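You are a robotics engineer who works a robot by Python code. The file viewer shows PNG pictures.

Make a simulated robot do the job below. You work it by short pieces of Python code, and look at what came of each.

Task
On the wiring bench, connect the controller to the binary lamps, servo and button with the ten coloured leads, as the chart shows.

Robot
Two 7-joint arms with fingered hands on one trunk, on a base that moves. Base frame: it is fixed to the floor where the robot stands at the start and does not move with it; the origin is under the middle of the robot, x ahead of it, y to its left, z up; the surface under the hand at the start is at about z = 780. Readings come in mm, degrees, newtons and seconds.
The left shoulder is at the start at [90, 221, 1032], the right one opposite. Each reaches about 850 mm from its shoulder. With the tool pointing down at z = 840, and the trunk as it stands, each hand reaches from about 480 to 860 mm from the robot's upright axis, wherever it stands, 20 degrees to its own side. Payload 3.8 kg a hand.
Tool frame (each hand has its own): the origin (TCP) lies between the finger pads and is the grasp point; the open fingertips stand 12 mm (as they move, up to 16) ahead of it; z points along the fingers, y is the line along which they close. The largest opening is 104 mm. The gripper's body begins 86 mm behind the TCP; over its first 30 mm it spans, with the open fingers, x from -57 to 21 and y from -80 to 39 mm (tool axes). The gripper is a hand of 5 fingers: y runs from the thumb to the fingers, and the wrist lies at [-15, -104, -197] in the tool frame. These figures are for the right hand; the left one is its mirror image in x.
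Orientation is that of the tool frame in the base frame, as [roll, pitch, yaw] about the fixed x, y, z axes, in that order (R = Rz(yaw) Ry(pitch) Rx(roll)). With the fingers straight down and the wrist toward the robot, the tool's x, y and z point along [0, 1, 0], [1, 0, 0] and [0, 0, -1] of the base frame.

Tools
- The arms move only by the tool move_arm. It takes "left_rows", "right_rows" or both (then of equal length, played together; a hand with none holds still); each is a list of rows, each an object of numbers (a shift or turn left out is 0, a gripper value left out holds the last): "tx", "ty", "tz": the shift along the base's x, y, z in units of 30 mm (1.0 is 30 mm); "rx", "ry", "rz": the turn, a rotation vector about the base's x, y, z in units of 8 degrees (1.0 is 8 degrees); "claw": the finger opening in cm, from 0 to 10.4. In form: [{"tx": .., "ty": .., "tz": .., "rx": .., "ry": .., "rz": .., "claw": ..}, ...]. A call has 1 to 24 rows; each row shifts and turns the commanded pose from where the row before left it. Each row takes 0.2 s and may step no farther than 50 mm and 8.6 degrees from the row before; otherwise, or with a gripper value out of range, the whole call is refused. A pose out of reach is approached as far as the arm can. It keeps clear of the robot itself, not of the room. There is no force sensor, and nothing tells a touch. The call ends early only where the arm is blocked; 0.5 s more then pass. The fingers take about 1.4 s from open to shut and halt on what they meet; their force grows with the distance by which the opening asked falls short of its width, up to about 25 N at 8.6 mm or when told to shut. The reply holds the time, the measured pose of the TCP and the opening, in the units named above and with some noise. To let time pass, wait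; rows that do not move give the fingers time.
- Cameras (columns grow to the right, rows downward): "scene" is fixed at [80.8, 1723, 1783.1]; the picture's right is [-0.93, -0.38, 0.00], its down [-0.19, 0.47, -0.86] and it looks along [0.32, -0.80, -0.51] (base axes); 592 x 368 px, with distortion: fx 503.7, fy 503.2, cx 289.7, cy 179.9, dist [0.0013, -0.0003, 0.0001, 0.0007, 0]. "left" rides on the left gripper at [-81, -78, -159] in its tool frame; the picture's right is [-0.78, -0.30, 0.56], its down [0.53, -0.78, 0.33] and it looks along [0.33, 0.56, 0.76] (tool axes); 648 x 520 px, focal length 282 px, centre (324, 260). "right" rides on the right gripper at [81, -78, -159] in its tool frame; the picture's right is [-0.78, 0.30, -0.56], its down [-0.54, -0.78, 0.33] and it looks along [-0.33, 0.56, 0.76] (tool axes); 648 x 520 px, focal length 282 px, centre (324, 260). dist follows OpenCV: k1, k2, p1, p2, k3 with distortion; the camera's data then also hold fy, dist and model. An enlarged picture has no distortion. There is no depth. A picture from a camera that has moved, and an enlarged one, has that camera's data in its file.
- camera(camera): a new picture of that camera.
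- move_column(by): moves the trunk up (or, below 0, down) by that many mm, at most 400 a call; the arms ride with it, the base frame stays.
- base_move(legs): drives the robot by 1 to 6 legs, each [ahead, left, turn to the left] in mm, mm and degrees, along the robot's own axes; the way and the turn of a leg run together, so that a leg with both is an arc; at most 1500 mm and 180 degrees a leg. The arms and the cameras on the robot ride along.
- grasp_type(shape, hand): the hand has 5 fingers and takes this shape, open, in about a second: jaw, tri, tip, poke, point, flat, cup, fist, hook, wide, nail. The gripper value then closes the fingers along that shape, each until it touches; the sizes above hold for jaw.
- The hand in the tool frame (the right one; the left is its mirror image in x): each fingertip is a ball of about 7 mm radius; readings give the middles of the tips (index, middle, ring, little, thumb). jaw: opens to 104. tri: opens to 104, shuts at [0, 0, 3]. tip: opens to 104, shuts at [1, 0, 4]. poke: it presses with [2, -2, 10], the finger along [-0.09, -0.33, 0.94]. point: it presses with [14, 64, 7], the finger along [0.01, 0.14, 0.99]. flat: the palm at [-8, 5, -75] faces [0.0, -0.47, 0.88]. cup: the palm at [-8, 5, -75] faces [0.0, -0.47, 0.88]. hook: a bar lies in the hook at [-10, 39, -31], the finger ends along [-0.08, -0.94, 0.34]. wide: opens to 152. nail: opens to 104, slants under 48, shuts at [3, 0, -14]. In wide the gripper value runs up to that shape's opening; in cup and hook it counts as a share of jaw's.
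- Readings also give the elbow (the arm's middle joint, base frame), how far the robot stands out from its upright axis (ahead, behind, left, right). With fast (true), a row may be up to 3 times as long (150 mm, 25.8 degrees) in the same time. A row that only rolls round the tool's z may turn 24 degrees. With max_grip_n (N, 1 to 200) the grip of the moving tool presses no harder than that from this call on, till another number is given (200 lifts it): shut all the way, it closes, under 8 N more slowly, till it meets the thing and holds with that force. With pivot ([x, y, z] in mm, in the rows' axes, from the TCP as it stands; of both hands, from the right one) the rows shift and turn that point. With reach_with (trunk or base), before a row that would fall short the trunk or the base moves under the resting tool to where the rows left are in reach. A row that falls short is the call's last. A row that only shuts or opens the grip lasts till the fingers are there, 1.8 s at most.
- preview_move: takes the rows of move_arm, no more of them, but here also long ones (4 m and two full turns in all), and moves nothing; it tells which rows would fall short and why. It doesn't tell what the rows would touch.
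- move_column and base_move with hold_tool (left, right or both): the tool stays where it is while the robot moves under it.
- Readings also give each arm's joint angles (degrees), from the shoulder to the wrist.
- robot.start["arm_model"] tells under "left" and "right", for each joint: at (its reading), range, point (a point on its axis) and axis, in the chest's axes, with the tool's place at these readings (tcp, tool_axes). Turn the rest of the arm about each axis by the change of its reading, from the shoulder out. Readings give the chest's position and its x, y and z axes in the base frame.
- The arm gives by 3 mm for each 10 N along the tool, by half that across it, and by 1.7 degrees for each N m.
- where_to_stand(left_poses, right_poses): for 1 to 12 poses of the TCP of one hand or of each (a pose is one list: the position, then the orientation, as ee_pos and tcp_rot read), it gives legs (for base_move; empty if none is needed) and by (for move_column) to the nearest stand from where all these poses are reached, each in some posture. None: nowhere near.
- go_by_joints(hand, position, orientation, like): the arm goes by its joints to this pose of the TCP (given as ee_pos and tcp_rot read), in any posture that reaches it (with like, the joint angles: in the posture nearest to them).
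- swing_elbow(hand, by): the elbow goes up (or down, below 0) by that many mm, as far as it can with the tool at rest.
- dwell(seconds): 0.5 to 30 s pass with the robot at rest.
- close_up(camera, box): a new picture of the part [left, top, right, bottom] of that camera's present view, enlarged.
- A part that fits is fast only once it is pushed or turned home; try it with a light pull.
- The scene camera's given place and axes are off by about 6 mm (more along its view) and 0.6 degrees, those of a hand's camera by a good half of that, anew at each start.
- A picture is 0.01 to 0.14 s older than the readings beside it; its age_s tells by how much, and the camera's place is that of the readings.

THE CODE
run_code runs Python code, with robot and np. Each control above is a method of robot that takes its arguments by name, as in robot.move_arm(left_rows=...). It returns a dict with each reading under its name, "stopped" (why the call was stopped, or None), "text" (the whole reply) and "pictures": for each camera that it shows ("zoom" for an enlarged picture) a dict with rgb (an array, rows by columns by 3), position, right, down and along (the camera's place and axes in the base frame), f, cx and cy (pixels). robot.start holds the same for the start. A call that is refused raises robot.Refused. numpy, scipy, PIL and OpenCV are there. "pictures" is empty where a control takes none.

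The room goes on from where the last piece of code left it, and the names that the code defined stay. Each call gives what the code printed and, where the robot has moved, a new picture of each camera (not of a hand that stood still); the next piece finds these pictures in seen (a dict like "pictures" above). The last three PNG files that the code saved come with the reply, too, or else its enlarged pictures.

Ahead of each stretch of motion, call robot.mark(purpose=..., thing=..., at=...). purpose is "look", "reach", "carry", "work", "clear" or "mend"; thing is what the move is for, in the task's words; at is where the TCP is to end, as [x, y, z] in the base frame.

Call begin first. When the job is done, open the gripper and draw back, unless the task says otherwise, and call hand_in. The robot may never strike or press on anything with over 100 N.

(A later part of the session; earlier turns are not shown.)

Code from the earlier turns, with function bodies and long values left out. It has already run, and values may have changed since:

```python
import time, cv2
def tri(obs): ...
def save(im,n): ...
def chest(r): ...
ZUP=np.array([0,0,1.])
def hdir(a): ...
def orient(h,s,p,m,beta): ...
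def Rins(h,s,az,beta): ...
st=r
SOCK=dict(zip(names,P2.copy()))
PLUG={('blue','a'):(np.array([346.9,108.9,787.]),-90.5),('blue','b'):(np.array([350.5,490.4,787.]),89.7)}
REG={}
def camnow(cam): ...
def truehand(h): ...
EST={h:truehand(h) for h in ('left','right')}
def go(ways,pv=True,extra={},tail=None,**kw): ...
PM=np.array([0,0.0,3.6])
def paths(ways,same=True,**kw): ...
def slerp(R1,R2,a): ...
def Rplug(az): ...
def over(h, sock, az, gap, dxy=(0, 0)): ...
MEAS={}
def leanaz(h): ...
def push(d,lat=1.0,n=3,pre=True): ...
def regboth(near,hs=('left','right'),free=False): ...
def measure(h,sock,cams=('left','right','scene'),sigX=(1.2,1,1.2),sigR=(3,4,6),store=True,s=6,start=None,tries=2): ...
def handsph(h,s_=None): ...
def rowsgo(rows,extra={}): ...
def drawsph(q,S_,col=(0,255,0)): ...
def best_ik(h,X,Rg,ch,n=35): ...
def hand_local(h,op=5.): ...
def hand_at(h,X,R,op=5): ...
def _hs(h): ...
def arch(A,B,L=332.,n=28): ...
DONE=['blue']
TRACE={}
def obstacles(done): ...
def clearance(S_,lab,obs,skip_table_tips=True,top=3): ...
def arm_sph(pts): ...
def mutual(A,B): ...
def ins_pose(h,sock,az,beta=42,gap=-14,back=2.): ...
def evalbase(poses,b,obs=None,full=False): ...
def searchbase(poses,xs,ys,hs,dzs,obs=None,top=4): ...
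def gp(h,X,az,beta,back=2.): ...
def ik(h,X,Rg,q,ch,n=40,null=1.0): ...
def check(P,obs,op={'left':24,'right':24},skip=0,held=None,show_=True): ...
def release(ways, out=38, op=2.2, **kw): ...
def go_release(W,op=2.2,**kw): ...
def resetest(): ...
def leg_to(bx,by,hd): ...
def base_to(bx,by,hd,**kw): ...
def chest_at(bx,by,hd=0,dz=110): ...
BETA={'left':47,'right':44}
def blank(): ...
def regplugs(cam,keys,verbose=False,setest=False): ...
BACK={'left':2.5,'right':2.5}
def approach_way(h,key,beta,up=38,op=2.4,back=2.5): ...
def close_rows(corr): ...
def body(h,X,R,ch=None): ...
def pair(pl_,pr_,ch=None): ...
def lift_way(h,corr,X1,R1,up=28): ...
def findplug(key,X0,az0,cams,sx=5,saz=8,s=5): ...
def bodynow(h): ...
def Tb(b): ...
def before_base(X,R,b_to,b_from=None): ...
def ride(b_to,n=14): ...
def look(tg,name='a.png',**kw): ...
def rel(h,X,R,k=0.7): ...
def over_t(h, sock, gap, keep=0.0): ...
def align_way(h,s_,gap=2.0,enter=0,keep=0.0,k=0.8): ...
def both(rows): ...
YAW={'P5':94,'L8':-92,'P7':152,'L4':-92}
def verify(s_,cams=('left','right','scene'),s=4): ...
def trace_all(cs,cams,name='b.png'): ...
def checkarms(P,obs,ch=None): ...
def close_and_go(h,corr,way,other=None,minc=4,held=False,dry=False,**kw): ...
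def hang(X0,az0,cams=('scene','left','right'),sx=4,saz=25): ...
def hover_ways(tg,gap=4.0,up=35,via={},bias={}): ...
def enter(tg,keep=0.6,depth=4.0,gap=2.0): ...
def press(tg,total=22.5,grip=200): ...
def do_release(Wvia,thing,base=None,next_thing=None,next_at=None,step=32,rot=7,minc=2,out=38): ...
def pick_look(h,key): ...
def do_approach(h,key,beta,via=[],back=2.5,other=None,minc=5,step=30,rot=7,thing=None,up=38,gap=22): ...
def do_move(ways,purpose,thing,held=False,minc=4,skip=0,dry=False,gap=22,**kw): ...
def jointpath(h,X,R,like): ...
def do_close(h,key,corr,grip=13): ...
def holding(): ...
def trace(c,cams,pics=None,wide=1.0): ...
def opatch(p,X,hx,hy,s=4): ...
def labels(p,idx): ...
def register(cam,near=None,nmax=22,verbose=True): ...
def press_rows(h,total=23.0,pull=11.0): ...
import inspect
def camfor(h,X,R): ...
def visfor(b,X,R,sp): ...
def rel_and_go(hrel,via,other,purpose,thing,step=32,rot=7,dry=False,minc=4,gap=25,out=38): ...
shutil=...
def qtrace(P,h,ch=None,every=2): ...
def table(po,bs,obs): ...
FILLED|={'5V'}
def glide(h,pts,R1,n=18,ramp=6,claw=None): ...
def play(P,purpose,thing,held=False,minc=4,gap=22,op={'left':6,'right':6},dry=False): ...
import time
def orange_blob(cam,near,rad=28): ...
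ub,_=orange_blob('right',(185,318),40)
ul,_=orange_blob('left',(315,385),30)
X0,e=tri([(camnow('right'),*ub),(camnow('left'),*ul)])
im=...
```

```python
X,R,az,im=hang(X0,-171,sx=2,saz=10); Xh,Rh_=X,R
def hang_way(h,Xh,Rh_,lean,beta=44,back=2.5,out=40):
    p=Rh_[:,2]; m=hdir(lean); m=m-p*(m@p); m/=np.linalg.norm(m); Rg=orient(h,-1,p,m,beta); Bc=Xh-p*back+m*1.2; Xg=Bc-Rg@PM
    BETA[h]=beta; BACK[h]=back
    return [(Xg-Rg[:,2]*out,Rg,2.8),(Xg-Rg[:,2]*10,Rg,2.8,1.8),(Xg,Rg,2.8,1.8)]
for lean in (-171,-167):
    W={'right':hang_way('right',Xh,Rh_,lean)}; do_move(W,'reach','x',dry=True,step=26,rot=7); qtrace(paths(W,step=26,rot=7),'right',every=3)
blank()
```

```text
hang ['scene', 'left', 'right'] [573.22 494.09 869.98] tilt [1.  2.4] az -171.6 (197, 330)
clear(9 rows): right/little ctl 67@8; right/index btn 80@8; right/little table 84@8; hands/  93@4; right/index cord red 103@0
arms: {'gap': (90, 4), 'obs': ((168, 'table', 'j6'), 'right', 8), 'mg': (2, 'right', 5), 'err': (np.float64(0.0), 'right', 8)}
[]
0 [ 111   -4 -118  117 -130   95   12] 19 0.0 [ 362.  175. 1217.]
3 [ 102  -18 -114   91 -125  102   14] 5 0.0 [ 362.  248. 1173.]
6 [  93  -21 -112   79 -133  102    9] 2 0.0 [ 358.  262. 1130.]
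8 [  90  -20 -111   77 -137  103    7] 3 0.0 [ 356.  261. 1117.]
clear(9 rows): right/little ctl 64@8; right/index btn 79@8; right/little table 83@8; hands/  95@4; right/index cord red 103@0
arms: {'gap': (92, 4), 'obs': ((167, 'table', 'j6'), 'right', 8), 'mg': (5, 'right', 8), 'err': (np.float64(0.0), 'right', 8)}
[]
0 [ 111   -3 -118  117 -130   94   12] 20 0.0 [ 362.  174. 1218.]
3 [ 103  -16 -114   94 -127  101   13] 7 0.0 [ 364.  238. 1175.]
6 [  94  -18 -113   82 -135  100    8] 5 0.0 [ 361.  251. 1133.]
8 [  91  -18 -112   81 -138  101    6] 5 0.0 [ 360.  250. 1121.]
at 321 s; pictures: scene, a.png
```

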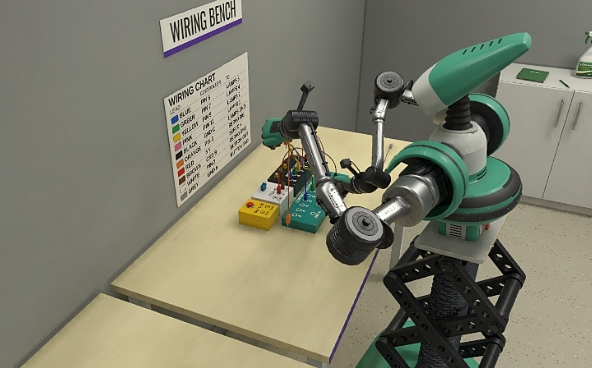

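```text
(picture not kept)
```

```python
W={'right':hang_way('right',Xh,Rh_,-168,out=48)}; P=paths(W,step=26,rot=7)
hs=np.array([np.r_[Xh+[0,0,z],r_] for z,r_ in [(-8,7),(0,7),(8,7),(18,3.5)]+[(z,1.7) for z in range(26,280,6)]])
print([clearance(*hand_at('right',p[0],p[1],28),(hs,['hang']*len(hs)),top=1)[0] for p in P['right']])
r=do_move(W,'reach','orange lead, hanging plug',step=26,rot=7)
if r is not None:
    time.sleep(0.5); REG.clear(); regboth(SOCK['GA']); X,R,az,im=hang(Xh,-171,sx=2,saz=8); save(im,'a.png')
    t,Rt=truehand('right'); Bc=t+Rt@PM; m=hdir(az); print('ball-plug: back %.1f lean %.1f side %.1f'%(-(Bc-X)@R[:,2],(Bc-X)@m,(Bc-X)@np.cross(ZUP,m)))
```

```text
[(80, 'ctl', 'index'), (67, 'hang', 'thumb'), (46, 'hang', 'thumb'), (31, 'hang', 'thumb'), (17, 'hang', 'thumb'), (8, 'hang', 'thumb'), (7, 'hang', 'thumb'), (7, 'hang', 'thumb')]
clear(8 rows): right/little ctl 65@7; right/index btn 79@7; right/little table 83@7; hands/  93@3; right/index cord red 104@0
arms: {'gap': (90, 3), 'obs': ((168, 'table', 'j6'), 'right', 7), 'mg': (4, 'right', 5), 'err': (np.float64(0.0), 'right', 7)}
right cmd [569.5 493.1 875. ] meas-cmd [0.6 1.7 1.9] [-0.1 -0.1 -0. ] open 25.7 q [  80  -16 -102   79 -154  108   -3] elb [ 345  242 1069]
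 reg left 20 true-cmd [-0.97  1.09  0.3 ] [0.05 0.18 0.17]
 reg right 18 true-cmd [0.88 1.4  3.  ] [-0.16 -0.08 -0.01]
hang ['scene', 'left', 'right'] [571.19 491.28 869.83] tilt [0.4 2.1] az -170.3 (165, 256)
ball-plug: back 5.5 lean -2.3 side -3.5
at 323 s; pictures: scene, right, a.png
```

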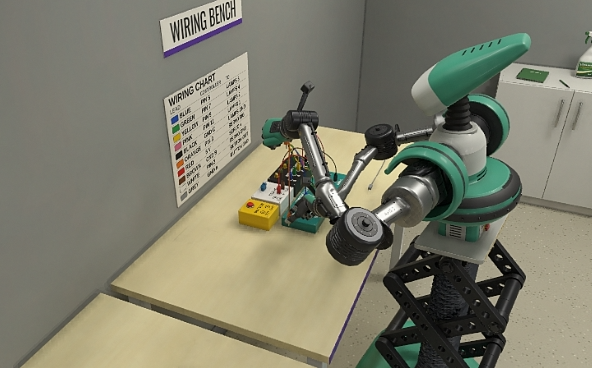

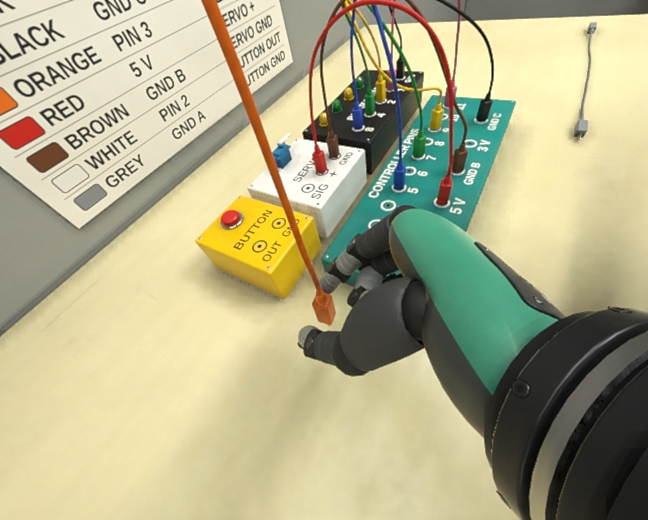

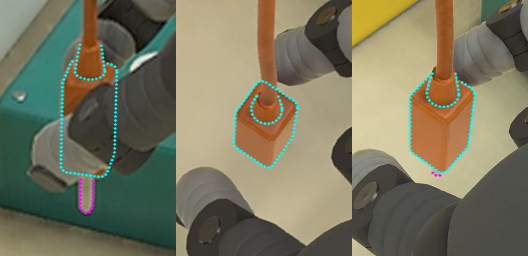

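```python
Xa=X.copy(); time.sleep(0.6); REG.clear(); regboth(SOCK['GA']); X,R,az,im=hang(X,az,sx=2,saz=8); print('moved',X-Xa)
t,Rt=truehand('right'); Bc=t+Rt@PM; m=hdir(az); corr=(X-R[:,2]*2.5+m*1.2)-Bc; print(corr)
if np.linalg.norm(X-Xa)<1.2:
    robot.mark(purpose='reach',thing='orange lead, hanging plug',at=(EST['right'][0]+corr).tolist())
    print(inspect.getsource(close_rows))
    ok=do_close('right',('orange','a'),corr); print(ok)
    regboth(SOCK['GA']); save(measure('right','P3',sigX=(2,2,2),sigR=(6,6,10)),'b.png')
```

```text
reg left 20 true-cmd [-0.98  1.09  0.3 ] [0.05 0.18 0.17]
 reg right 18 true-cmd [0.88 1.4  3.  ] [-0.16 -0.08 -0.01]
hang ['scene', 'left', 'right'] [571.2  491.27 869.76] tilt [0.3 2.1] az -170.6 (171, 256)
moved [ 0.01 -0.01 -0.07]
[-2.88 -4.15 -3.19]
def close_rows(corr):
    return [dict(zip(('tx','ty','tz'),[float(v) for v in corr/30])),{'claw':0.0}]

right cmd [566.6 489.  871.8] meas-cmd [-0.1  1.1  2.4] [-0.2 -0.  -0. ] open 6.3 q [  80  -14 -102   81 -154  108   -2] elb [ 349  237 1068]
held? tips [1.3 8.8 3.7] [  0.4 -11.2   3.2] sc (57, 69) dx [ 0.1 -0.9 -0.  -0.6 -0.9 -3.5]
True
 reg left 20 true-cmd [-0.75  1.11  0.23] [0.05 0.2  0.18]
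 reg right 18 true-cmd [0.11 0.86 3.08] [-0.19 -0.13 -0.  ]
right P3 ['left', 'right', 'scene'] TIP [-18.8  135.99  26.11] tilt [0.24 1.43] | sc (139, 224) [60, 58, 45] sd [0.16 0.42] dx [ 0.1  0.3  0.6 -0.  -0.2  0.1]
at 324 s; pictures: scene, right, a.png, b.png
```

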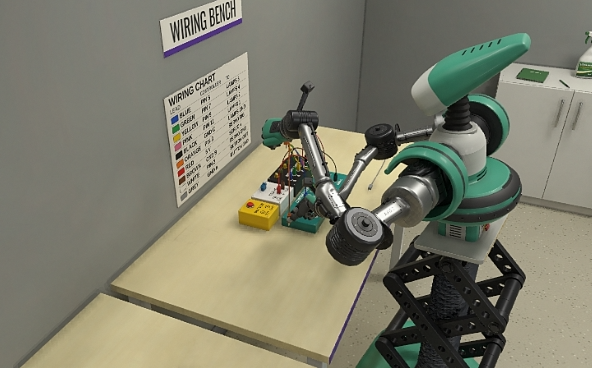

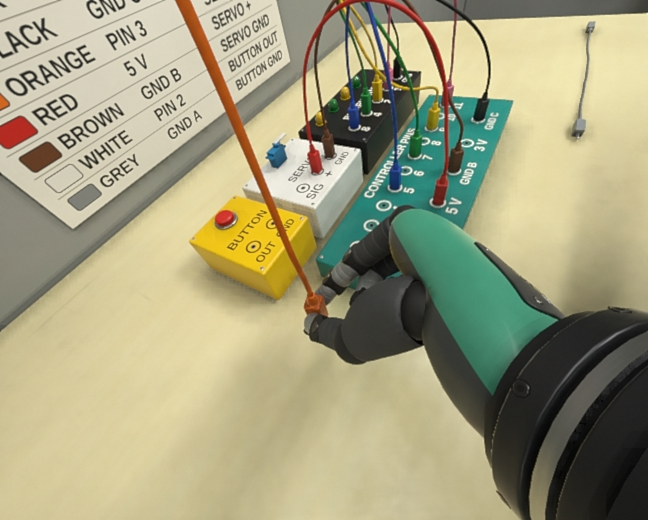

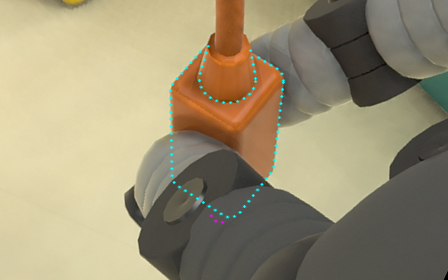

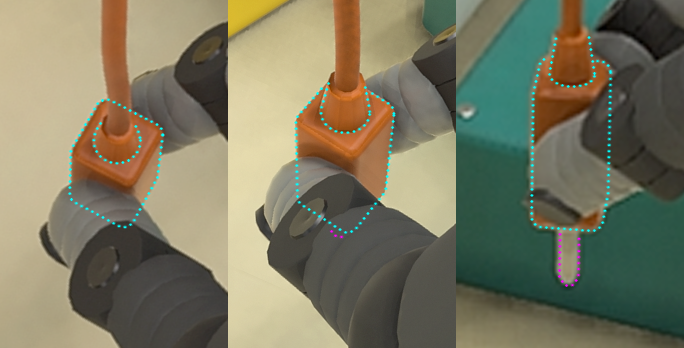

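```python
save(measure('left','SIG',sigX=(1.5,1.5,1.5),sigR=(5,5,8)),'a.png')
TGL={'left':('SIG',87)}; Xl,Rl=over('left','SIG',87,7)
for Xr,lean in (([530,365,885],-165),([535,372,885],-160),([525,360,880],-170)):
    Rr=over('right','P3',lean,6)[1]
    W={'left':[(np.array([660,480,1080.]),Rl),(np.array([688,385,965.]),Rl),(Xl+[0,2,35],Rl),(Xl+[0,0,8],Rl,None,2),(Xl,Rl,None,2)],'right':[(np.array([535,420,890.]),slerp(EST['right'][1],Rr,0.5)),(np.array(Xr,float),Rr)]}
    do_move(W,'carry','orange lead',held=True,dry=True,step=28,rot=7)
    pair((Xl-[0,0,28],Rl),(np.array(Xr,float),Rr))
```

```text
left SIG ['left'] TIP [-120.47  183.97  303.  ] tilt [-5.    4.35] | sc (58, 72) [59] sd [0.67 1.3 ] dx [ 0.1 -0.1  0.2 -4.3 -2.6  0.2]
clear(18 rows): left plug/plug srv 6@17; span/  8@0; left plug/plug plug S+ 20@16; left/thumb plug S+ 25@17; left/little btn 26@17; left/thumb cord red 28@15; left plug/plug cord red 28@13
arms: {'gap': (39, 11), 'obs': ((119, 'btn', 'j6'), 'left', 17), 'mg': (8, 'right', 0), 'err': (np.float64(0.0), 'right', 17)}
[]
pair: gap 66 L [ 54  44 -68  95  22 -28 102] 49 R [ 110   -3 -123  110 -127   96   22] 19
clear(18 rows): left plug/plug srv 6@17; span/  8@0; left plug/plug plug S+ 20@16; left/thumb plug S+ 25@17; left/little btn 26@17; left/thumb cord red 28@15; left plug/plug cord red 28@13
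arms: {'gap': (41, 11), 'obs': ((119, 'btn', 'j6'), 'left', 17), 'mg': (8, 'right', 0), 'err': (np.float64(0.0), 'left', 17)}
[]
pair: gap 62 L [ 54  44 -68  95  22 -28 102] 49 R [ 109    0 -123  111 -132   94   18] 21
clear(18 rows): left plug/plug srv 6@17; span/  9@0; left plug/plug plug S+ 20@16; left/thumb plug S+ 25@17; left/little btn 26@17; left/thumb cord red 28@15; left plug/plug cord red 28@13
arms: {'gap': (37, 11), 'obs': ((119, 'btn', 'j6'), 'left', 17), 'mg': (8, 'right', 0), 'err': (np.float64(0.0), 'right', 17)}
[]
pair: gap 71 L [ 54  44 -68  95  22 -28 102] 49 R [ 110   -5 -124  108 -123   98   25] 17
at 324 s; pictures: scene, a.png
```

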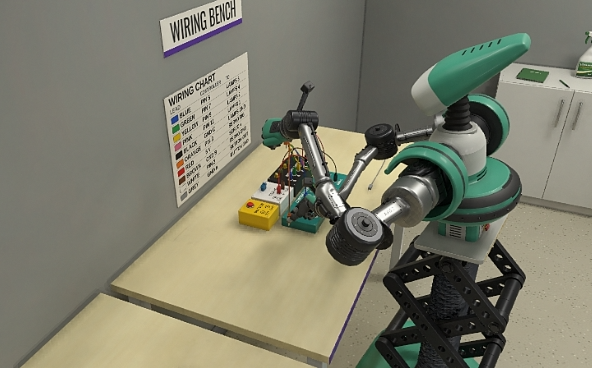

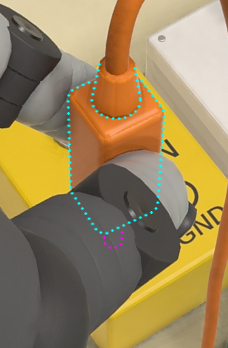

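```python
Xr,lean=[527,362,882],-168; Rr=over('right','P3',lean,6)[1]
W={'left':[(np.array([665,475,1080.]),Rl),(np.array([690,385,965.]),Rl),(Xl+[0,2,35],Rl),(Xl+[0,0,8],Rl,None,2),(Xl,Rl,None,2)],'right':[(np.array([538,425,892.]),slerp(EST['right'][1],Rr,0.5),None,5),(np.array(Xr,float),Rr,None,5)]}
r=do_move(W,'carry','orange lead',held=True,step=28,rot=7,same=False)
if r is not None and holding(): look(TGL,sigX=(2,2,2),sigR=(7,7,8))
```

```text
clear(18 rows): left plug/plug srv 6@17; span/  9@0; left plug/plug plug S+ 20@16; left/thumb plug S+ 25@17; left/little btn 26@17; left/thumb cord red 28@15; left plug/plug cord red 28@13
arms: {'gap': (56, 12), 'obs': ((119, 'btn', 'j6'), 'left', 17), 'mg': (8, 'right', 0), 'err': (np.float64(0.0), 'right', 17)}
left cmd [684.8 349.6 874.2] meas-cmd [-1.2  1.   1.2] [-0.3  0.1 -0.1] open 3.2 q [ 51  44 -60  99  28 -33  93] elb [ 370  768 1003]
right cmd [527. 362. 882.] meas-cmd [0.1 0.7 2.5] [ 0.1 -0.3  0.1] open 5.3 q [  97    4 -114  109 -138  108   15] elb [ 363  141 1146]
tip gaps {'left': 21.0, 'right': 21.7}
 reg left 15 true-cmd [-0.2   1.21  1.31] [-0.32  0.18 -0.08]
 reg right 14 true-cmd [0.38 0.65 3.12] [ 0.06 -0.3   0.05]
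left SIG ['left', 'right'] TIP [ 1.98 -2.13  7.64] tilt [ 2.81 -5.7 ] | sc (100, 138) [57, 51] sd [0.48 0.95] dx [ 0.5 -0.9  0.9  3.1  5.3 -3. ]
at 330 s; pictures: scene, right, left, a.png
```

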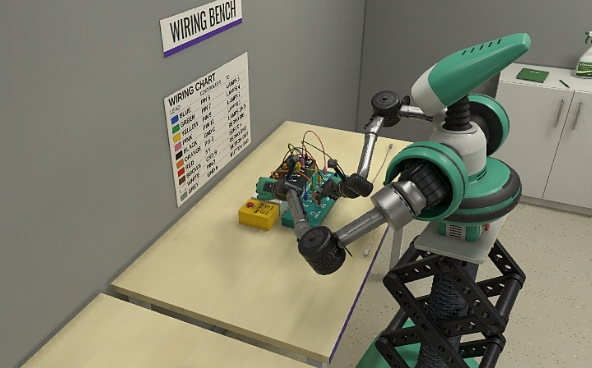

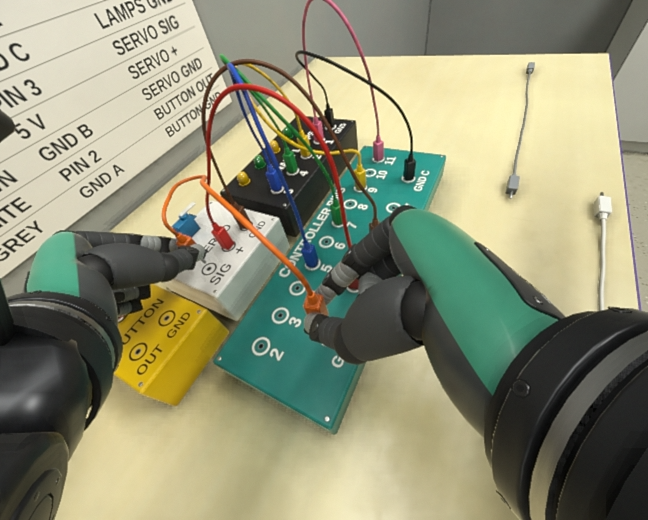

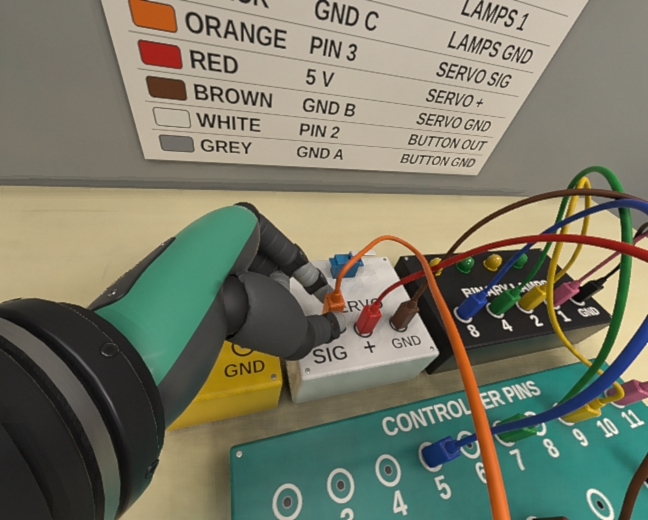

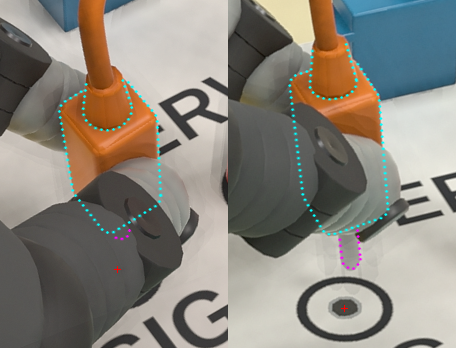

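```python
a=robot.close_up(camera='right',box=[140,130,340,320])['pictures']['zoom']['rgb']; b=robot.close_up(camera='left',box=[310,200,530,420])['pictures']['zoom']['rgb']
c=robot.close_up(camera='scene',box=[255,130,345,210])['pictures']['zoom']['rgb']
H=480; save(np.hstack([cv2.resize(i,(int(i.shape[1]*H/i.shape[0]),H)) for i in (a,b,c)]),'b.png')
look(TGL,sigX=(1.5,1.5,1.5),sigR=(5,5,8))
```

```text
reg left 15 true-cmd [-0.2   1.21  1.31] [-0.32  0.18 -0.08]
 reg right 14 true-cmd [0.38 0.65 3.12] [ 0.06 -0.3   0.05]
left SIG ['left', 'right'] TIP [ 1.94 -2.09  7.67] tilt [ 2.77 -5.65] | sc (102, 138) [59, 53] sd [0.43 0.83] dx [-0.   0.  -0.  -0.  -0.1  0.2]
at 330 s; pictures: b.png, a.png
```

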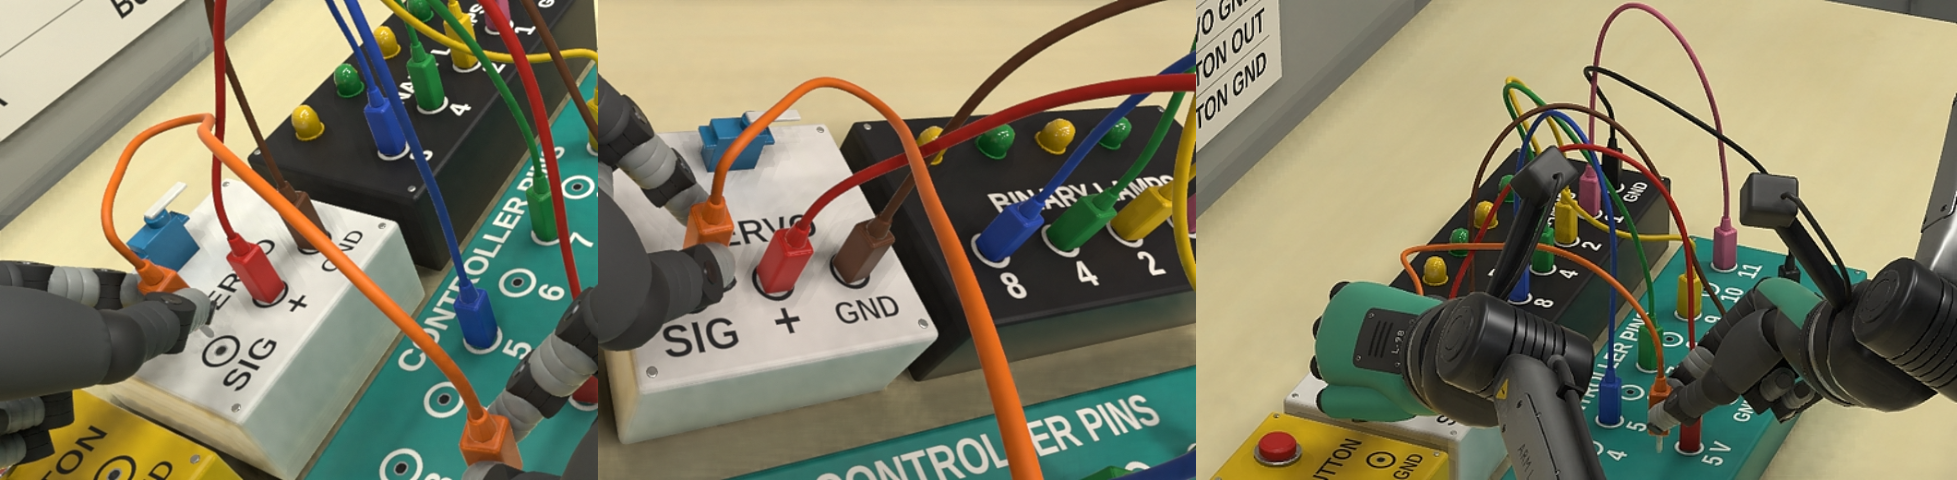

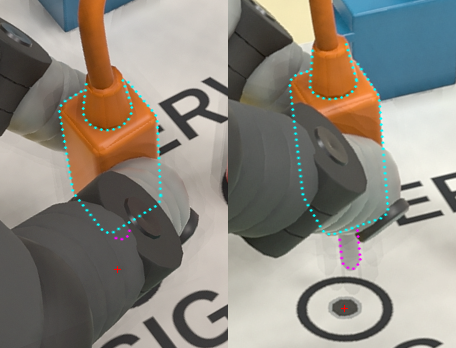

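```python
W={'left':align_way('left','SIG',3.0,0,keep=0.25,k=0.9)}
print(clearance(*hand_at('left',W['left'][0][0]-[0,0,18],W['left'][0][1],6),obstacles(DONE),top=5))
robot.mark(purpose='carry',thing='orange lead plug over SERVO SIG',at=W['left'][-1][0].tolist())
if go(W,step=2.5,rot=2.0): look(TGL,sigX=(1.2,1.2,1.2),sigR=(4,4,8))
```

```text
[(6, 'srv', 'thumb'), (8, 'btn', 'little'), (23, 'plug S+', 'thumb'), (26, 'BUTTON', 'little'), (35, 'cord red', 'thumb')]
left cmd [684.  349.4 870.2] meas-cmd [0.1 0.5 0.5] [-0.2 -0.2 -0.1] open 3.2 q [ 54  43 -62  98  31 -38  91] elb [ 379  761 1009]
 reg left 16 true-cmd [-0.32  0.57  1.03] [-0.19 -0.05 -0.05]
 reg right 14 true-cmd [0.4  0.67 3.12] [ 0.05 -0.3   0.05]
left SIG ['left', 'right'] TIP [-0.62 -0.1   2.76] tilt [-0.1  -1.06] | sc (91, 131) [56, 45] sd [0.4  0.81] dx [-0.2  0.1  0.1 -1.  -0.2  1.4]
at 331 s; pictures: scene, left, a.png
```

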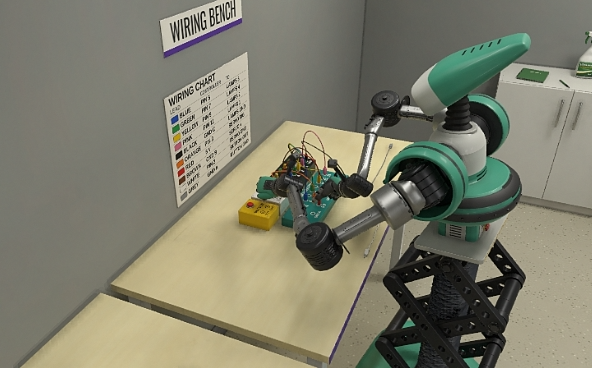

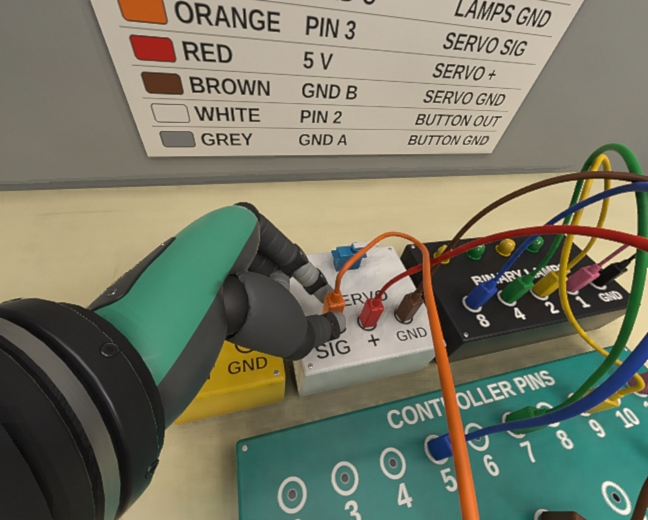

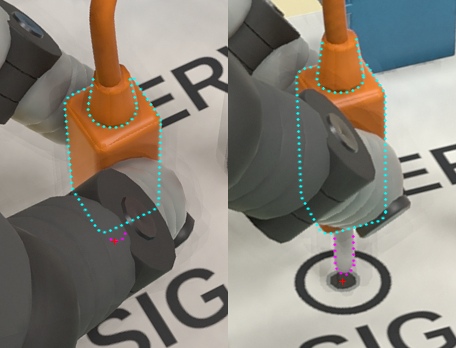

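```python
enter(TGL,keep=0.8,depth=3.8,gap=1.5)
d=MEAS['left']['d']
if np.hypot(d[0],d[1])<0.8 and d[2]<-2.0:
    shutil.copy('a.png','b.png'); press(TGL)
```

```text
left cmd [684.6 349.5 863.8] meas-cmd [-0.9  0.6  0.4] [ 0.   0.1 -0.1] open 3.2 q [ 54  43 -62  98  31 -38  90] elb [ 377  762 1005]
 reg left 16 true-cmd [-0.54  0.68  1.22] [ 0.04  0.18 -0.04]
 reg right 13 true-cmd [0.25 0.69 3.23] [ 0.06 -0.31  0.05]
left SIG ['left', 'right'] TIP [ 0.06 -0.11 -3.26] tilt [ 0.33 -1.36] | sc (99, 133) [60, 50] sd [0.41 0.82] dx [ 0.  -0.1 -0.3  0.7  0.7  0. ]
left cmd [684.7 349.  851.9] meas-cmd [-0.3  0.5  2.1] [ 0.   0.1 -0.1] open 1.4 q [ 54  42 -63  97  29 -37  91] elb [ 381  761 1006]
 reg left 15 true-cmd [-0.73  0.71  2.29] [-0.02  0.12 -0.08]
 reg right 13 true-cmd [0.25 0.51 3.52] [ 0.06 -0.3   0.04]
left SIG ['left', 'right'] TIP [ -0.51  -0.04 -14.04] tilt [-0.71 -1.03] | sc (92, 131) [53, 47] sd [0.5  0.94] dx [-0.3 -0.  -0.  -1.1 -0.3  2.7]
at 335 s; pictures: scene, left, b.png, a.png
```

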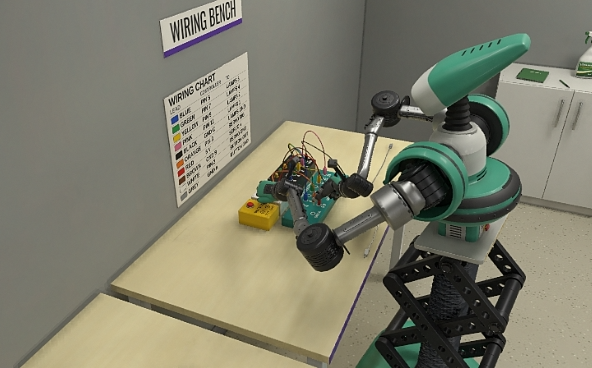

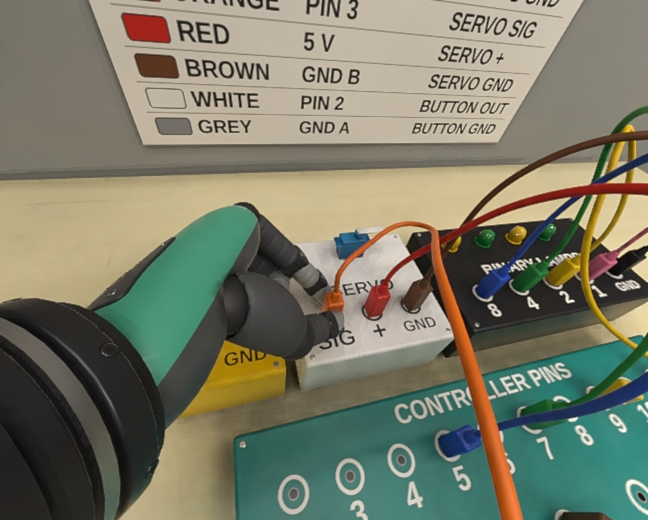

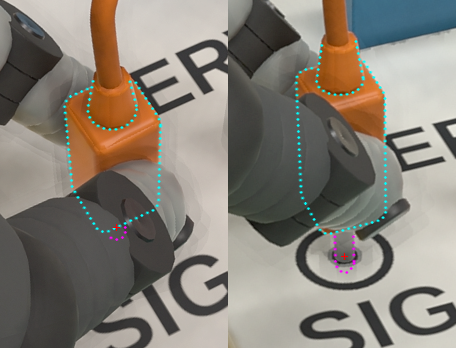

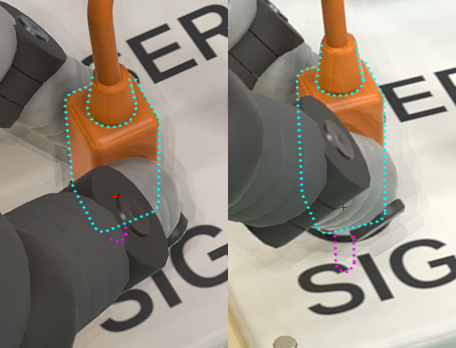

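```python
FILLED|={'SIG'}; YAW['SIG']=87
obs=obstacles(DONE); TGR={'right':('P3',176)}
Xr,Rr=over('right','P3',176,6); Xr=Xr-[0.3,0.5,2.0]
print(clearance(*hand_at('right',Xr-[0,0,18],Rr,22),obs,top=4))
Xw=np.array([665,575,960.]); Rw=Rins('left',-1,95,44)
b=camfor('left',Xw,Rw); print(visfor(b,SOCK['P3']+[0,0,34],Rplug(176),np.vstack([hand_at('left',Xw,Rw,22)[0][:-2],hand_at('right',Xr,Rr,6)[0]])))
other={'right':[(EST['right'][0]+[4,0,0],EST['right'][1],None,4),(Xr+[-12,0,24],Rr,None,5),(Xr+[0,0,8],Rr,None,2),(Xr,Rr,None,2)]}
rel_and_go(['left'],{'left':[(Xw,Rw)]},other,'carry','orange',dry=True)
qtrace(paths(other,step=32,rot=7),'right',every=3); blank()
```

```text
[(9, 'ctl', 'little'), (23, 'cord red', 'index'), (25, 'plug 5V', 'middle'), (26, 'plug P5', 'index')]
([[546, 391], [514, 402]], np.float64(0.73), [False, False, True])
clear(14 rows): left/thumb srv 18@1; left/little btn 21@1; right/index cord red 23@7; right/little ctl 27@13; left/little BUTTON 30@1; right/ring plug 5V 30@13; right/index cord blue 31@11
arms: {'gap': (62, 6), 'obs': ((114, 'btn', 'j6'), 'left', 0), 'mg': (13, 'right', 11), 'err': (np.float64(0.0), 'right', 13)}
15 []
NOT MOVED
0 [ 104    0 -119  109 -130  102   20] 13 0.0 [ 364.  157. 1177.]
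3 [ 110   -4 -123  108 -125   97   23] 18 0.0 [ 363.  174. 1204.]
6 [ 108   -7 -123   99 -120   99   23] 16 0.0 [ 365.  189. 1193.]
9 [ 104  -10 -122   87 -117  100   22] 13 0.0 [ 366.  206. 1174.]
12 [ 100  -10 -121   84 -121  100   20] 13 0.0 [ 367.  206. 1152.]
13 [  99  -10 -121   83 -122  101   20] 13 0.0 [ 367.  206. 1150.]
at 335 s; pictures: scene, a.png
```

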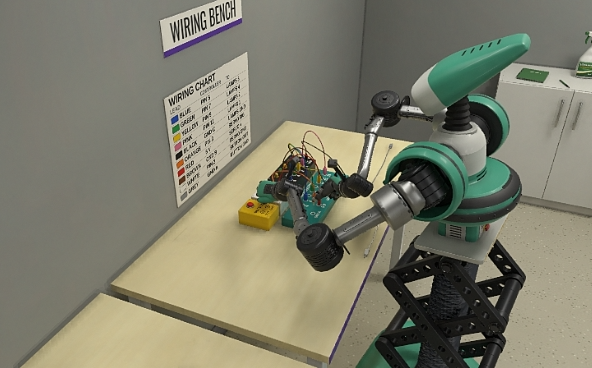

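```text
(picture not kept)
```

```python
for Xw in ([665,575,960],[700,570,930],[720,560,930],[700,600,900],[740,580,920],[690,540,920]):
    for lean in (85,100):
        Xw=np.array(Xw,float); Rw=Rins('left',-1,lean,44); b=camfor('left',Xw,Rw)
        q,err,mg,pts=ik('left',Xw,Rw,np.array(st['left_joint angles'],float),chest(st),n=40,null=0.3)
        sp=np.vstack([hand_at('left',Xw,Rw,22)[0][:-2],hand_at('right',Xr,Rr,6)[0]])
        print(Xw,lean,visfor(b,SOCK['P3']+[0,0,34],Rplug(176),sp),visfor(camnow('scene'),SOCK['P3']+[0,0,34],Rplug(176),np.vstack([sp,arm_sph(pts)[0]]))[1:],round(mg))
blank()
```

```text
[665. 575. 960.] 85 ([[529, 351], [501, 365]], np.float64(0.73), [False, True, True]) (np.float64(0.39), [False, False, False]) 39
[665. 575. 960.] 100 ([[553, 414], [519, 422]], np.float64(0.73), [False, False, True]) (np.float64(0.03), [False, False, False]) 29
[700. 570. 930.] 85 ([[577, 376], [539, 390]], np.float64(0.73), [False, True, True]) (np.float64(0.52), [True, True, True]) 49
[700. 570. 930.] 100 ([[605, 458], [557, 461]], np.float64(0.73), [False, True, True]) (np.float64(0.48), [True, True, False]) 38
[720. 560. 930.] 85 ([[590, 403], [548, 413]], np.float64(0.73), [False, True, True]) (np.float64(0.52), [True, True, True]) 54
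[720. 560. 930.] 100 ([[614, 493], [562, 492]], np.float64(0.79), [False, True, True]) (np.float64(0.52), [True, True, True]) 43
[700. 600. 900.] 85 ([[627, 354], [581, 371]], np.float64(0.73), [True, True, True]) (np.float64(0.52), [True, True, True]) 53
[700. 600. 900.] 100 ([[678, 449], [614, 454]], np.float64(0.7), [False, True, True]) (np.float64(0.52), [True, True, True]) 42
[740. 580. 920.] 85 ([[636, 416], [586, 425]], np.float64(0.76), [True, True, True]) (np.float64(0.52), [True, True, True]) 60
[740. 580. 920.] 100 ([[675, 527], [608, 520]], np.float64(0.73), [False, True, True]) (np.float64(0.52), [True, True, True]) 49
[690. 540. 920.] 85 ([[556, 374], [518, 388]], np.float64(0.73), [False, True, True]) (np.float64(0.52), [True, True, True]) 46
[690. 540. 920.] 100 ([[576, 447], [530, 452]], np.float64(0.76), [False, False, True]) (np.float64(0.39), [False, False, False]) 35
at 335 s; pictures: a.png
```

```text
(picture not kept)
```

```python
Xw=np.array([695,568,925.]); Rw=Rins('left',-1,85,44)
r=rel_and_go(['left'],{'left':[(Xw,Rw)]},other,'carry','orange lead plug to PIN 3')
if r is not None:
    look(TGR,sigX=(1.5,1.5,1.5),sigR=(6,6,8)); save(verify('SIG'),'b.png')
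```

```text
clear(14 rows): left/thumb srv 18@1; left/little btn 20@1; right/index cord red 23@7; right/little ctl 27@13; left/little BUTTON 29@1; right/ring plug 5V 30@13; right/index cord blue 31@11
arms: {'gap': (65, 3), 'obs': ((114, 'btn', 'j6'), 'left', 0), 'mg': (13, 'right', 11), 'err': (np.float64(0.0), 'right', 13)}
15 []
left cmd [695. 568. 925.] meas-cmd [0.1 1.4 1.2] [-0.1 -0.2  0. ] open 22.7 q [ 58  74 -60  96 104 -31  28] elb [ 310  875 1102]
right cmd [585.1 355.6 852.8] meas-cmd [-0.   0.5  2. ] [-0.1  0.1  0. ] open 5.2 q [  83   -3 -105   83 -144  112    9] elb [ 357  176 1077]
 reg left 21 true-cmd [0.02 0.67 2.48] [-0.18  0.01  0.07]
 reg right 14 true-cmd [0.35 0.29 2.34] [-0.11  0.03 -0.03]
right P3 ['left', 'right', 'scene'] TIP [-0.1   0.42  6.97] tilt [-0.17  1.04] | sc (134, 224) [70, 65, 28] sd [0.21 0.41] dx [-0.1 -0.1 -0.6  1.1 -0.2  0.3]
SIG ['left', 'right', 'scene'] tip [ -0.   -0.1 -13.9] tilt [-0.2 -0.9] yaw 87 (216, 353)
at 339 s; pictures: scene, right, left, a.png, b.png
```

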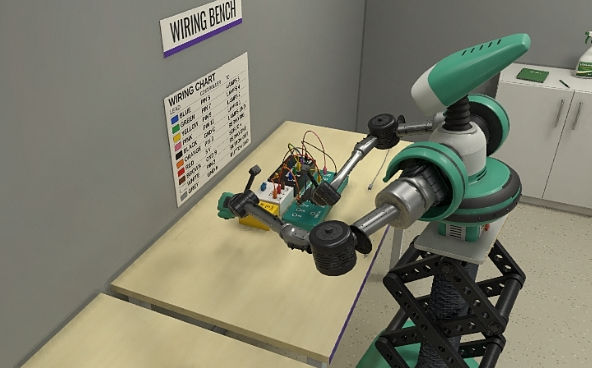

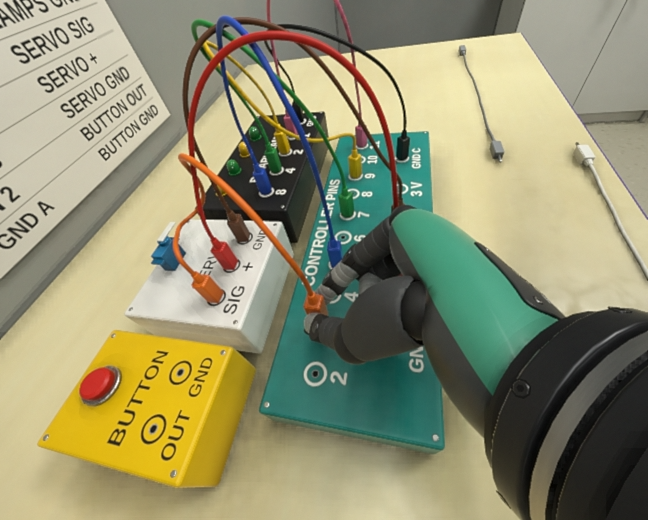

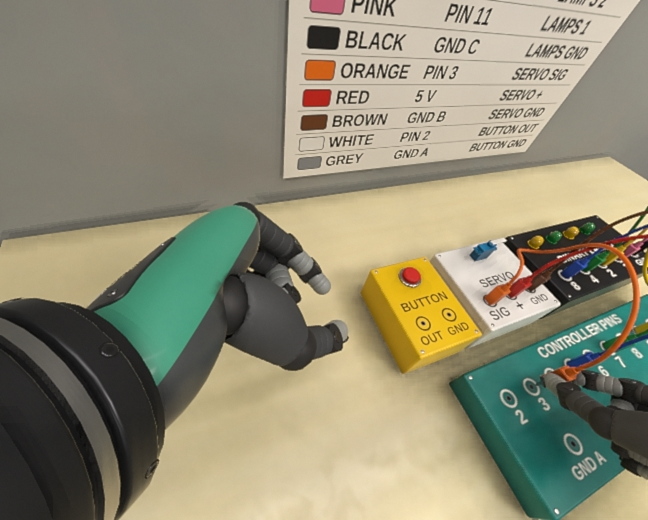

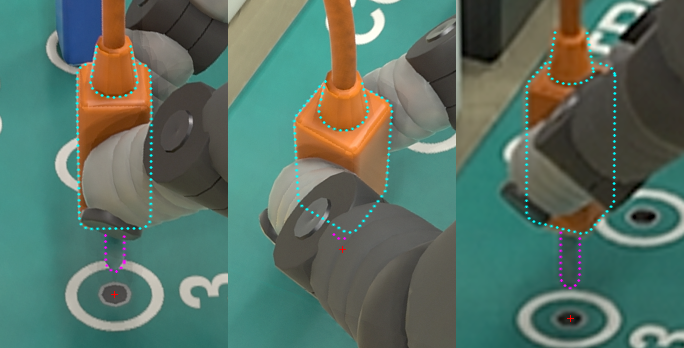

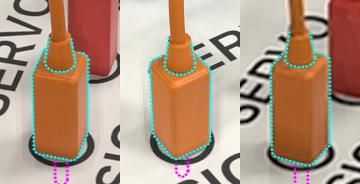

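```python
t_=robot.preview_move(right_rows=[{'tz':-4/30}]*8)['text']; sh=[l for l in t_.split('\n') if 'short' in l]; print(sh)
if not sh:
    enter(TGR,keep=0.6,depth=3.6)
    d=MEAS['right']['d']
    if np.hypot(d[0],d[1])<0.7 and d[2]<-1.8:
        shutil.copy('a.png','b.png'); press(TGR)
```

```text
[]
right cmd [585.2 355.4 842.5] meas-cmd [-0.1  0.5  1.7] [-0.2 -0.1  0. ] open 6.1 q [  80   -3 -104   82 -149  113    7] elb [ 349  178 1062]
 reg left 20 true-cmd [-0.26  0.22  2.17] [-0.12  0.03  0.05]
 reg right 15 true-cmd [0.52 0.51 2.72] [-0.16 -0.16  0.01]
right P3 ['left', 'right', 'scene'] TIP [-0.   -0.16 -2.77] tilt [-0.83  0.4 ] | sc (141, 222) [71, 58, 29] sd [0.2  0.41] dx [ 0.2  0.3 -0.2 -0.2 -0.9  0.2]
right cmd [584.9 355.5 830.3] meas-cmd [-0.3  1.3  2.2] [-0.2 -0.2  0. ] open 4.1 q [  77   -3 -103   81 -152  113    6] elb [ 348  178 1051]
 reg left 20 true-cmd [-0.59  0.68  2.68] [-0.11  0.01  0.06]
 reg right 17 true-cmd [0.35 0.86 3.38] [-0.1  -0.24  0.04]
right P3 ['left', 'right', 'scene'] TIP [ -0.06   0.28 -13.98] tilt [ 0.3  -0.22] | sc (137, 220) [57, 51, 33] sd [0.24 0.5 ] dx [-0.2 -0.2 -0.3 -0.6  1.1 -1.6]
at 344 s; pictures: scene, right, b.png, a.png
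```

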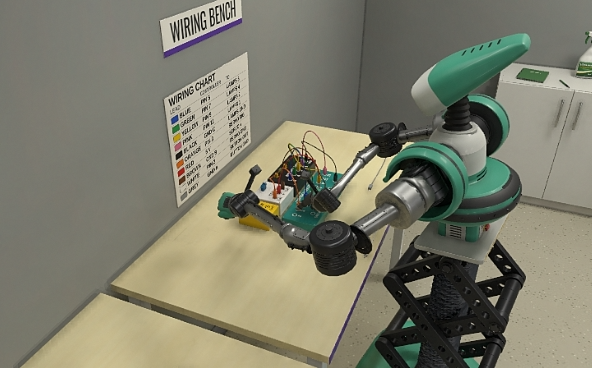

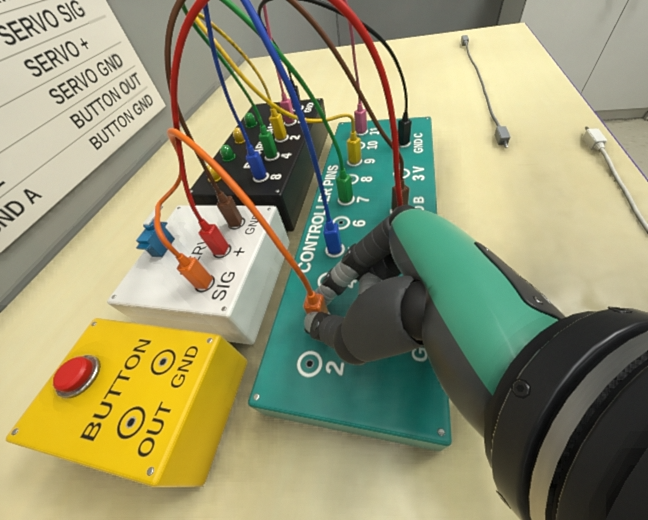

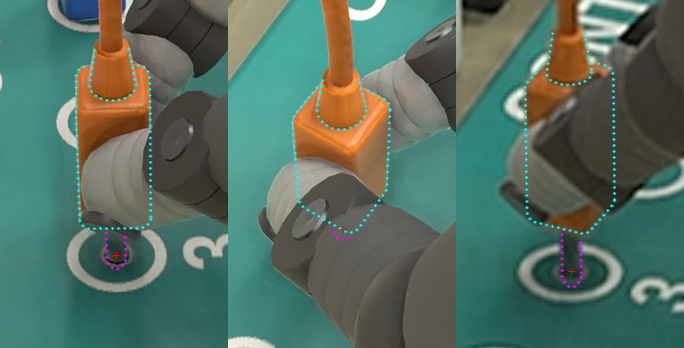

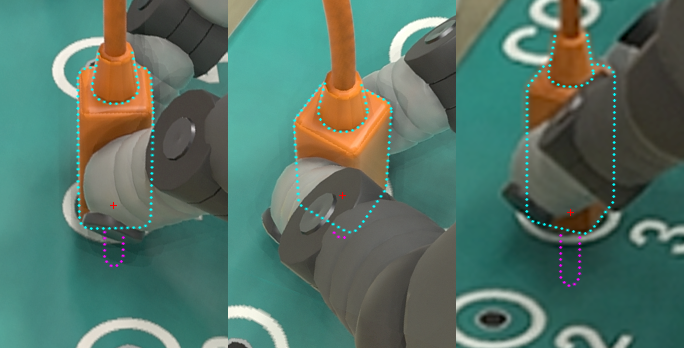

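```python
DONE.append('orange'); FILLED|={'P3'}; YAW['P3']=176
trace_all(['orange','red'],('left','right','scene'),'b.png')
obs=obstacles(DONE)
for az in (75,90,100,110,120):
    X,R=ins_pose('left','BG',az,44); print('BG',az,clearance(*hand_at('left',X,R,22),obs,top=4))
for az in (-150,-165,180,165,150):
    X,R=ins_pose('right','GA',az,44); print('GA',az,clearance(*hand_at('right',X,R,22),obs), [round(mutual(hand_at('right',X,R,22)[0],hand_at('left',*ins_pose('left','BG',a,44),22)[0])) for a in (90,100,110)])
pk=[gp('right',*PLUG[('grey','a')],44),gp('left',*PLUG[('grey','b')],44),('right',np.array([420,-243,880.]),Rins('right',-1,-85,44))]
print('picks'); res=searchbase(pk,[-60,-20,20],[-100,-40,20,80,140],[-25,-12,0],[110],obs,top=12)
```

```text
orange cost 373 top [627. 400. 993.]
red cost 159 top [604. 285. 993.]
BG 75 [(8, 'btn', 'index'), (14, 'BUTTON', 'middle'), (31, 'srv', 'index'), (48, 'ctl', 'thumb')]
BG 90 [(8, 'btn', 'index'), (13, 'BUTTON', 'index'), (35, 'srv', 'index'), (46, 'ctl', 'thumb')]
BG 100 [(8, 'btn', 'index'), (14, 'BUTTON', 'index'), (33, 'srv', 'thumb'), (46, 'ctl', 'thumb')]
BG 110 [(8, 'btn', 'index'), (16, 'BUTTON', 'index'), (30, 'srv', 'thumb'), (45, 'ctl', 'thumb')]
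BG 120 [(8, 'btn', 'index'), (19, 'BUTTON', 'index'), (27, 'srv', 'thumb'), (40, 'cord orange', 'camera')]
GA -150 [(8, 'ctl', 'index'), (11, 'cord red', 'index'), (11, 'plug 5V', 'index')] [125, 111, 79]
GA -165 [(8, 'ctl', 'index'), (14, 'plug 5V', 'index'), (17, 'cord red', 'index')] [110, 84, 53]
GA 180 [(8, 'ctl', 'index'), (18, 'plug 5V', 'index'), (24, 'cord red', 'index')] [87, 58, 27]
GA 165 [(8, 'ctl', 'index'), (23, 'plug 5V', 'index'), (31, 'cord red', 'index')] [61, 34, 4]
GA 150 [(8, 'ctl', 'index'), (29, 'plug 5V', 'index'), (36, 'plug P3', 'thumb')] [31, 3, -18]
picks
   (16, (-60, -100, 0, 110), [(17, 100), (16, 100), (27, 175)])
   (14, (-60, -40, -12, 110), [(16, 100), (14, 100), (14, 175)])
   (14, (-20, -100, 0, 110), [(15, 100), (14, 100), (19, 175)])
   (13, (-20, -40, -12, 110), [(14, 100), (13, 100), (15, 175)])
   (12, (-60, -100, -12, 110), [(19, 100), (12, 100), (32, 175)])
   (11, (20, -100, 0, 110), [(11, 100), (12, 100), (12, 175)])
   (11, (20, -40, -12, 110), [(12, 100), (11, 100), (15, 175)])
   (10, (-20, -100, -12, 110), [(17, 100), (10, 100), (28, 175)])
   (9, (-60, -40, -25, 110), [(17, 100), (10, 100), (9, 175)])
   (9, (-60, -40, 0, 110), [(12, 100), (16, 100), (9, 175)])
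   (9, (-20, -40, -25, 110), [(16, 100), (9, 100), (13, 175)])
   (9, (20, -100, -12, 110), [(14, 100), (9, 100), (20, 175)])
at 344 s; pictures: b.png
```

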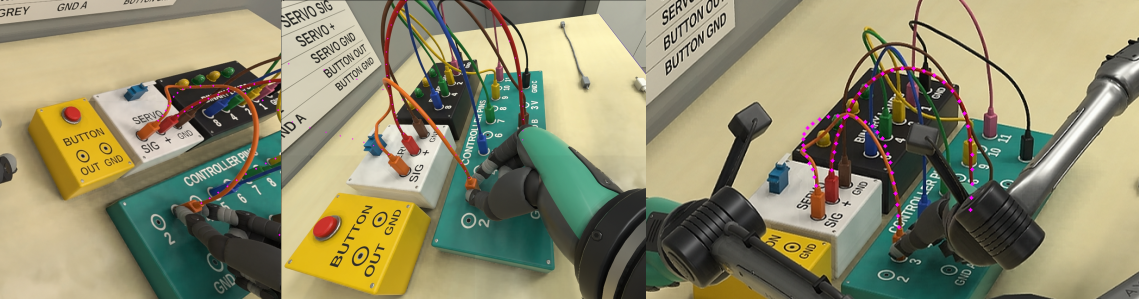

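```python
TRACE['orange']=arch(SOCK['P3']+[0,0,36],SOCK['SIG']+[0,0,36])
B=(-60,-75,-5)
_,Xg,Rg=gp('right',*PLUG[('grey','a')],44); _,Xgl,Rgl=gp('left',*PLUG[('grey','b')],44)
print(evalbase(pk,(*B,110),obs))
Rr=before_base(Xg,Rg,B)[1]; Rr=slerp(EST['right'][1],Rr,0.6)
Rl=slerp(EST['left'][1],before_base(Xgl,Rgl,B)[1],0.35)
via={'right':[(np.array([500,365,900.]),slerp(EST['right'][1],Rr,0.25)),(np.array([440,300,905.]),Rr)]}
other={'left':[(np.array([565,650,925.]),Rl)]}
rel_and_go(['right'],via,other,'clear','orange',dry=True)
W=release(via); W.update(other); P=paths(W,step=32,rot=7); qtrace(P,'right',every=3); qtrace(P,'left',every=4); blank()
```

```text
(15, [(17, 100), (15, 100), (25, 175)])
clear(14 rows): right/thumb plug P3 12@1; right/thumb cord orange 17@1; right/little ctl 22@1; right/index cord red 25@2; right/index plug 5V 38@3; left/index table 99@1; hands/  124@8
arms: {'gap': (124, 8), 'obs': ((111, 'ctl', 'j6'), 'right', 0), 'mg': (5, 'right', 0), 'err': (np.float64(0.0), 'right', 13)}
15 []
NOT MOVED
0 [  84   -4 -109   82 -142  110   12] 5 0.0 [ 356.  183. 1080.]
3 [ 105   -9 -121   94 -116  105   21] 10 0.0 [ 365.  205. 1179.]
6 [ 119  -11 -122  106 -103  101    7] 12 0.0 [ 352.  214. 1244.]
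9 [ 123   -8 -124  113 -102   99  -11] 15 0.0 [ 344.  201. 1267.]
12 [ 127   -6 -125  119 -102   97  -30] 17 0.0 [ 337.  189. 1283.]
13 [ 127   -5 -125  120 -102   97  -33] 18 0.0 [ 336.  187. 1285.]
0 [ 57  75 -59  97 101 -32  29] 47 0.0 [ 309.  876. 1103.]
4 [ 56  84 -58 109  89 -34  39] 35 0.0 [ 278.  895. 1131.]
8 [ 55  92 -59 119  79 -37  47] 25 0.0 [ 247.  907. 1159.]
12 [ 55 101 -59 129  70 -41  52] 15 0.0 [ 216.  913. 1187.]
13 [ 55 102 -60 130  68 -41  53] 14 0.0 [ 212.  913. 1191.]
at 344 s; pictures: scene, a.png
```

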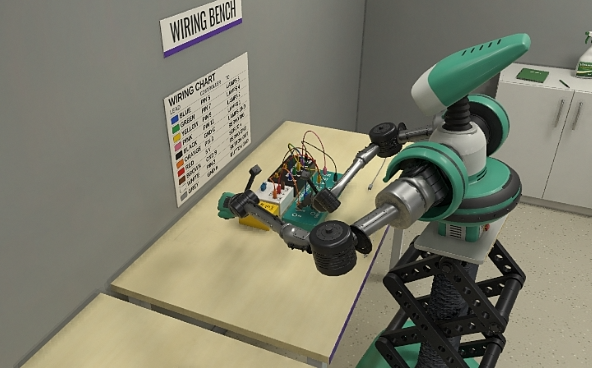

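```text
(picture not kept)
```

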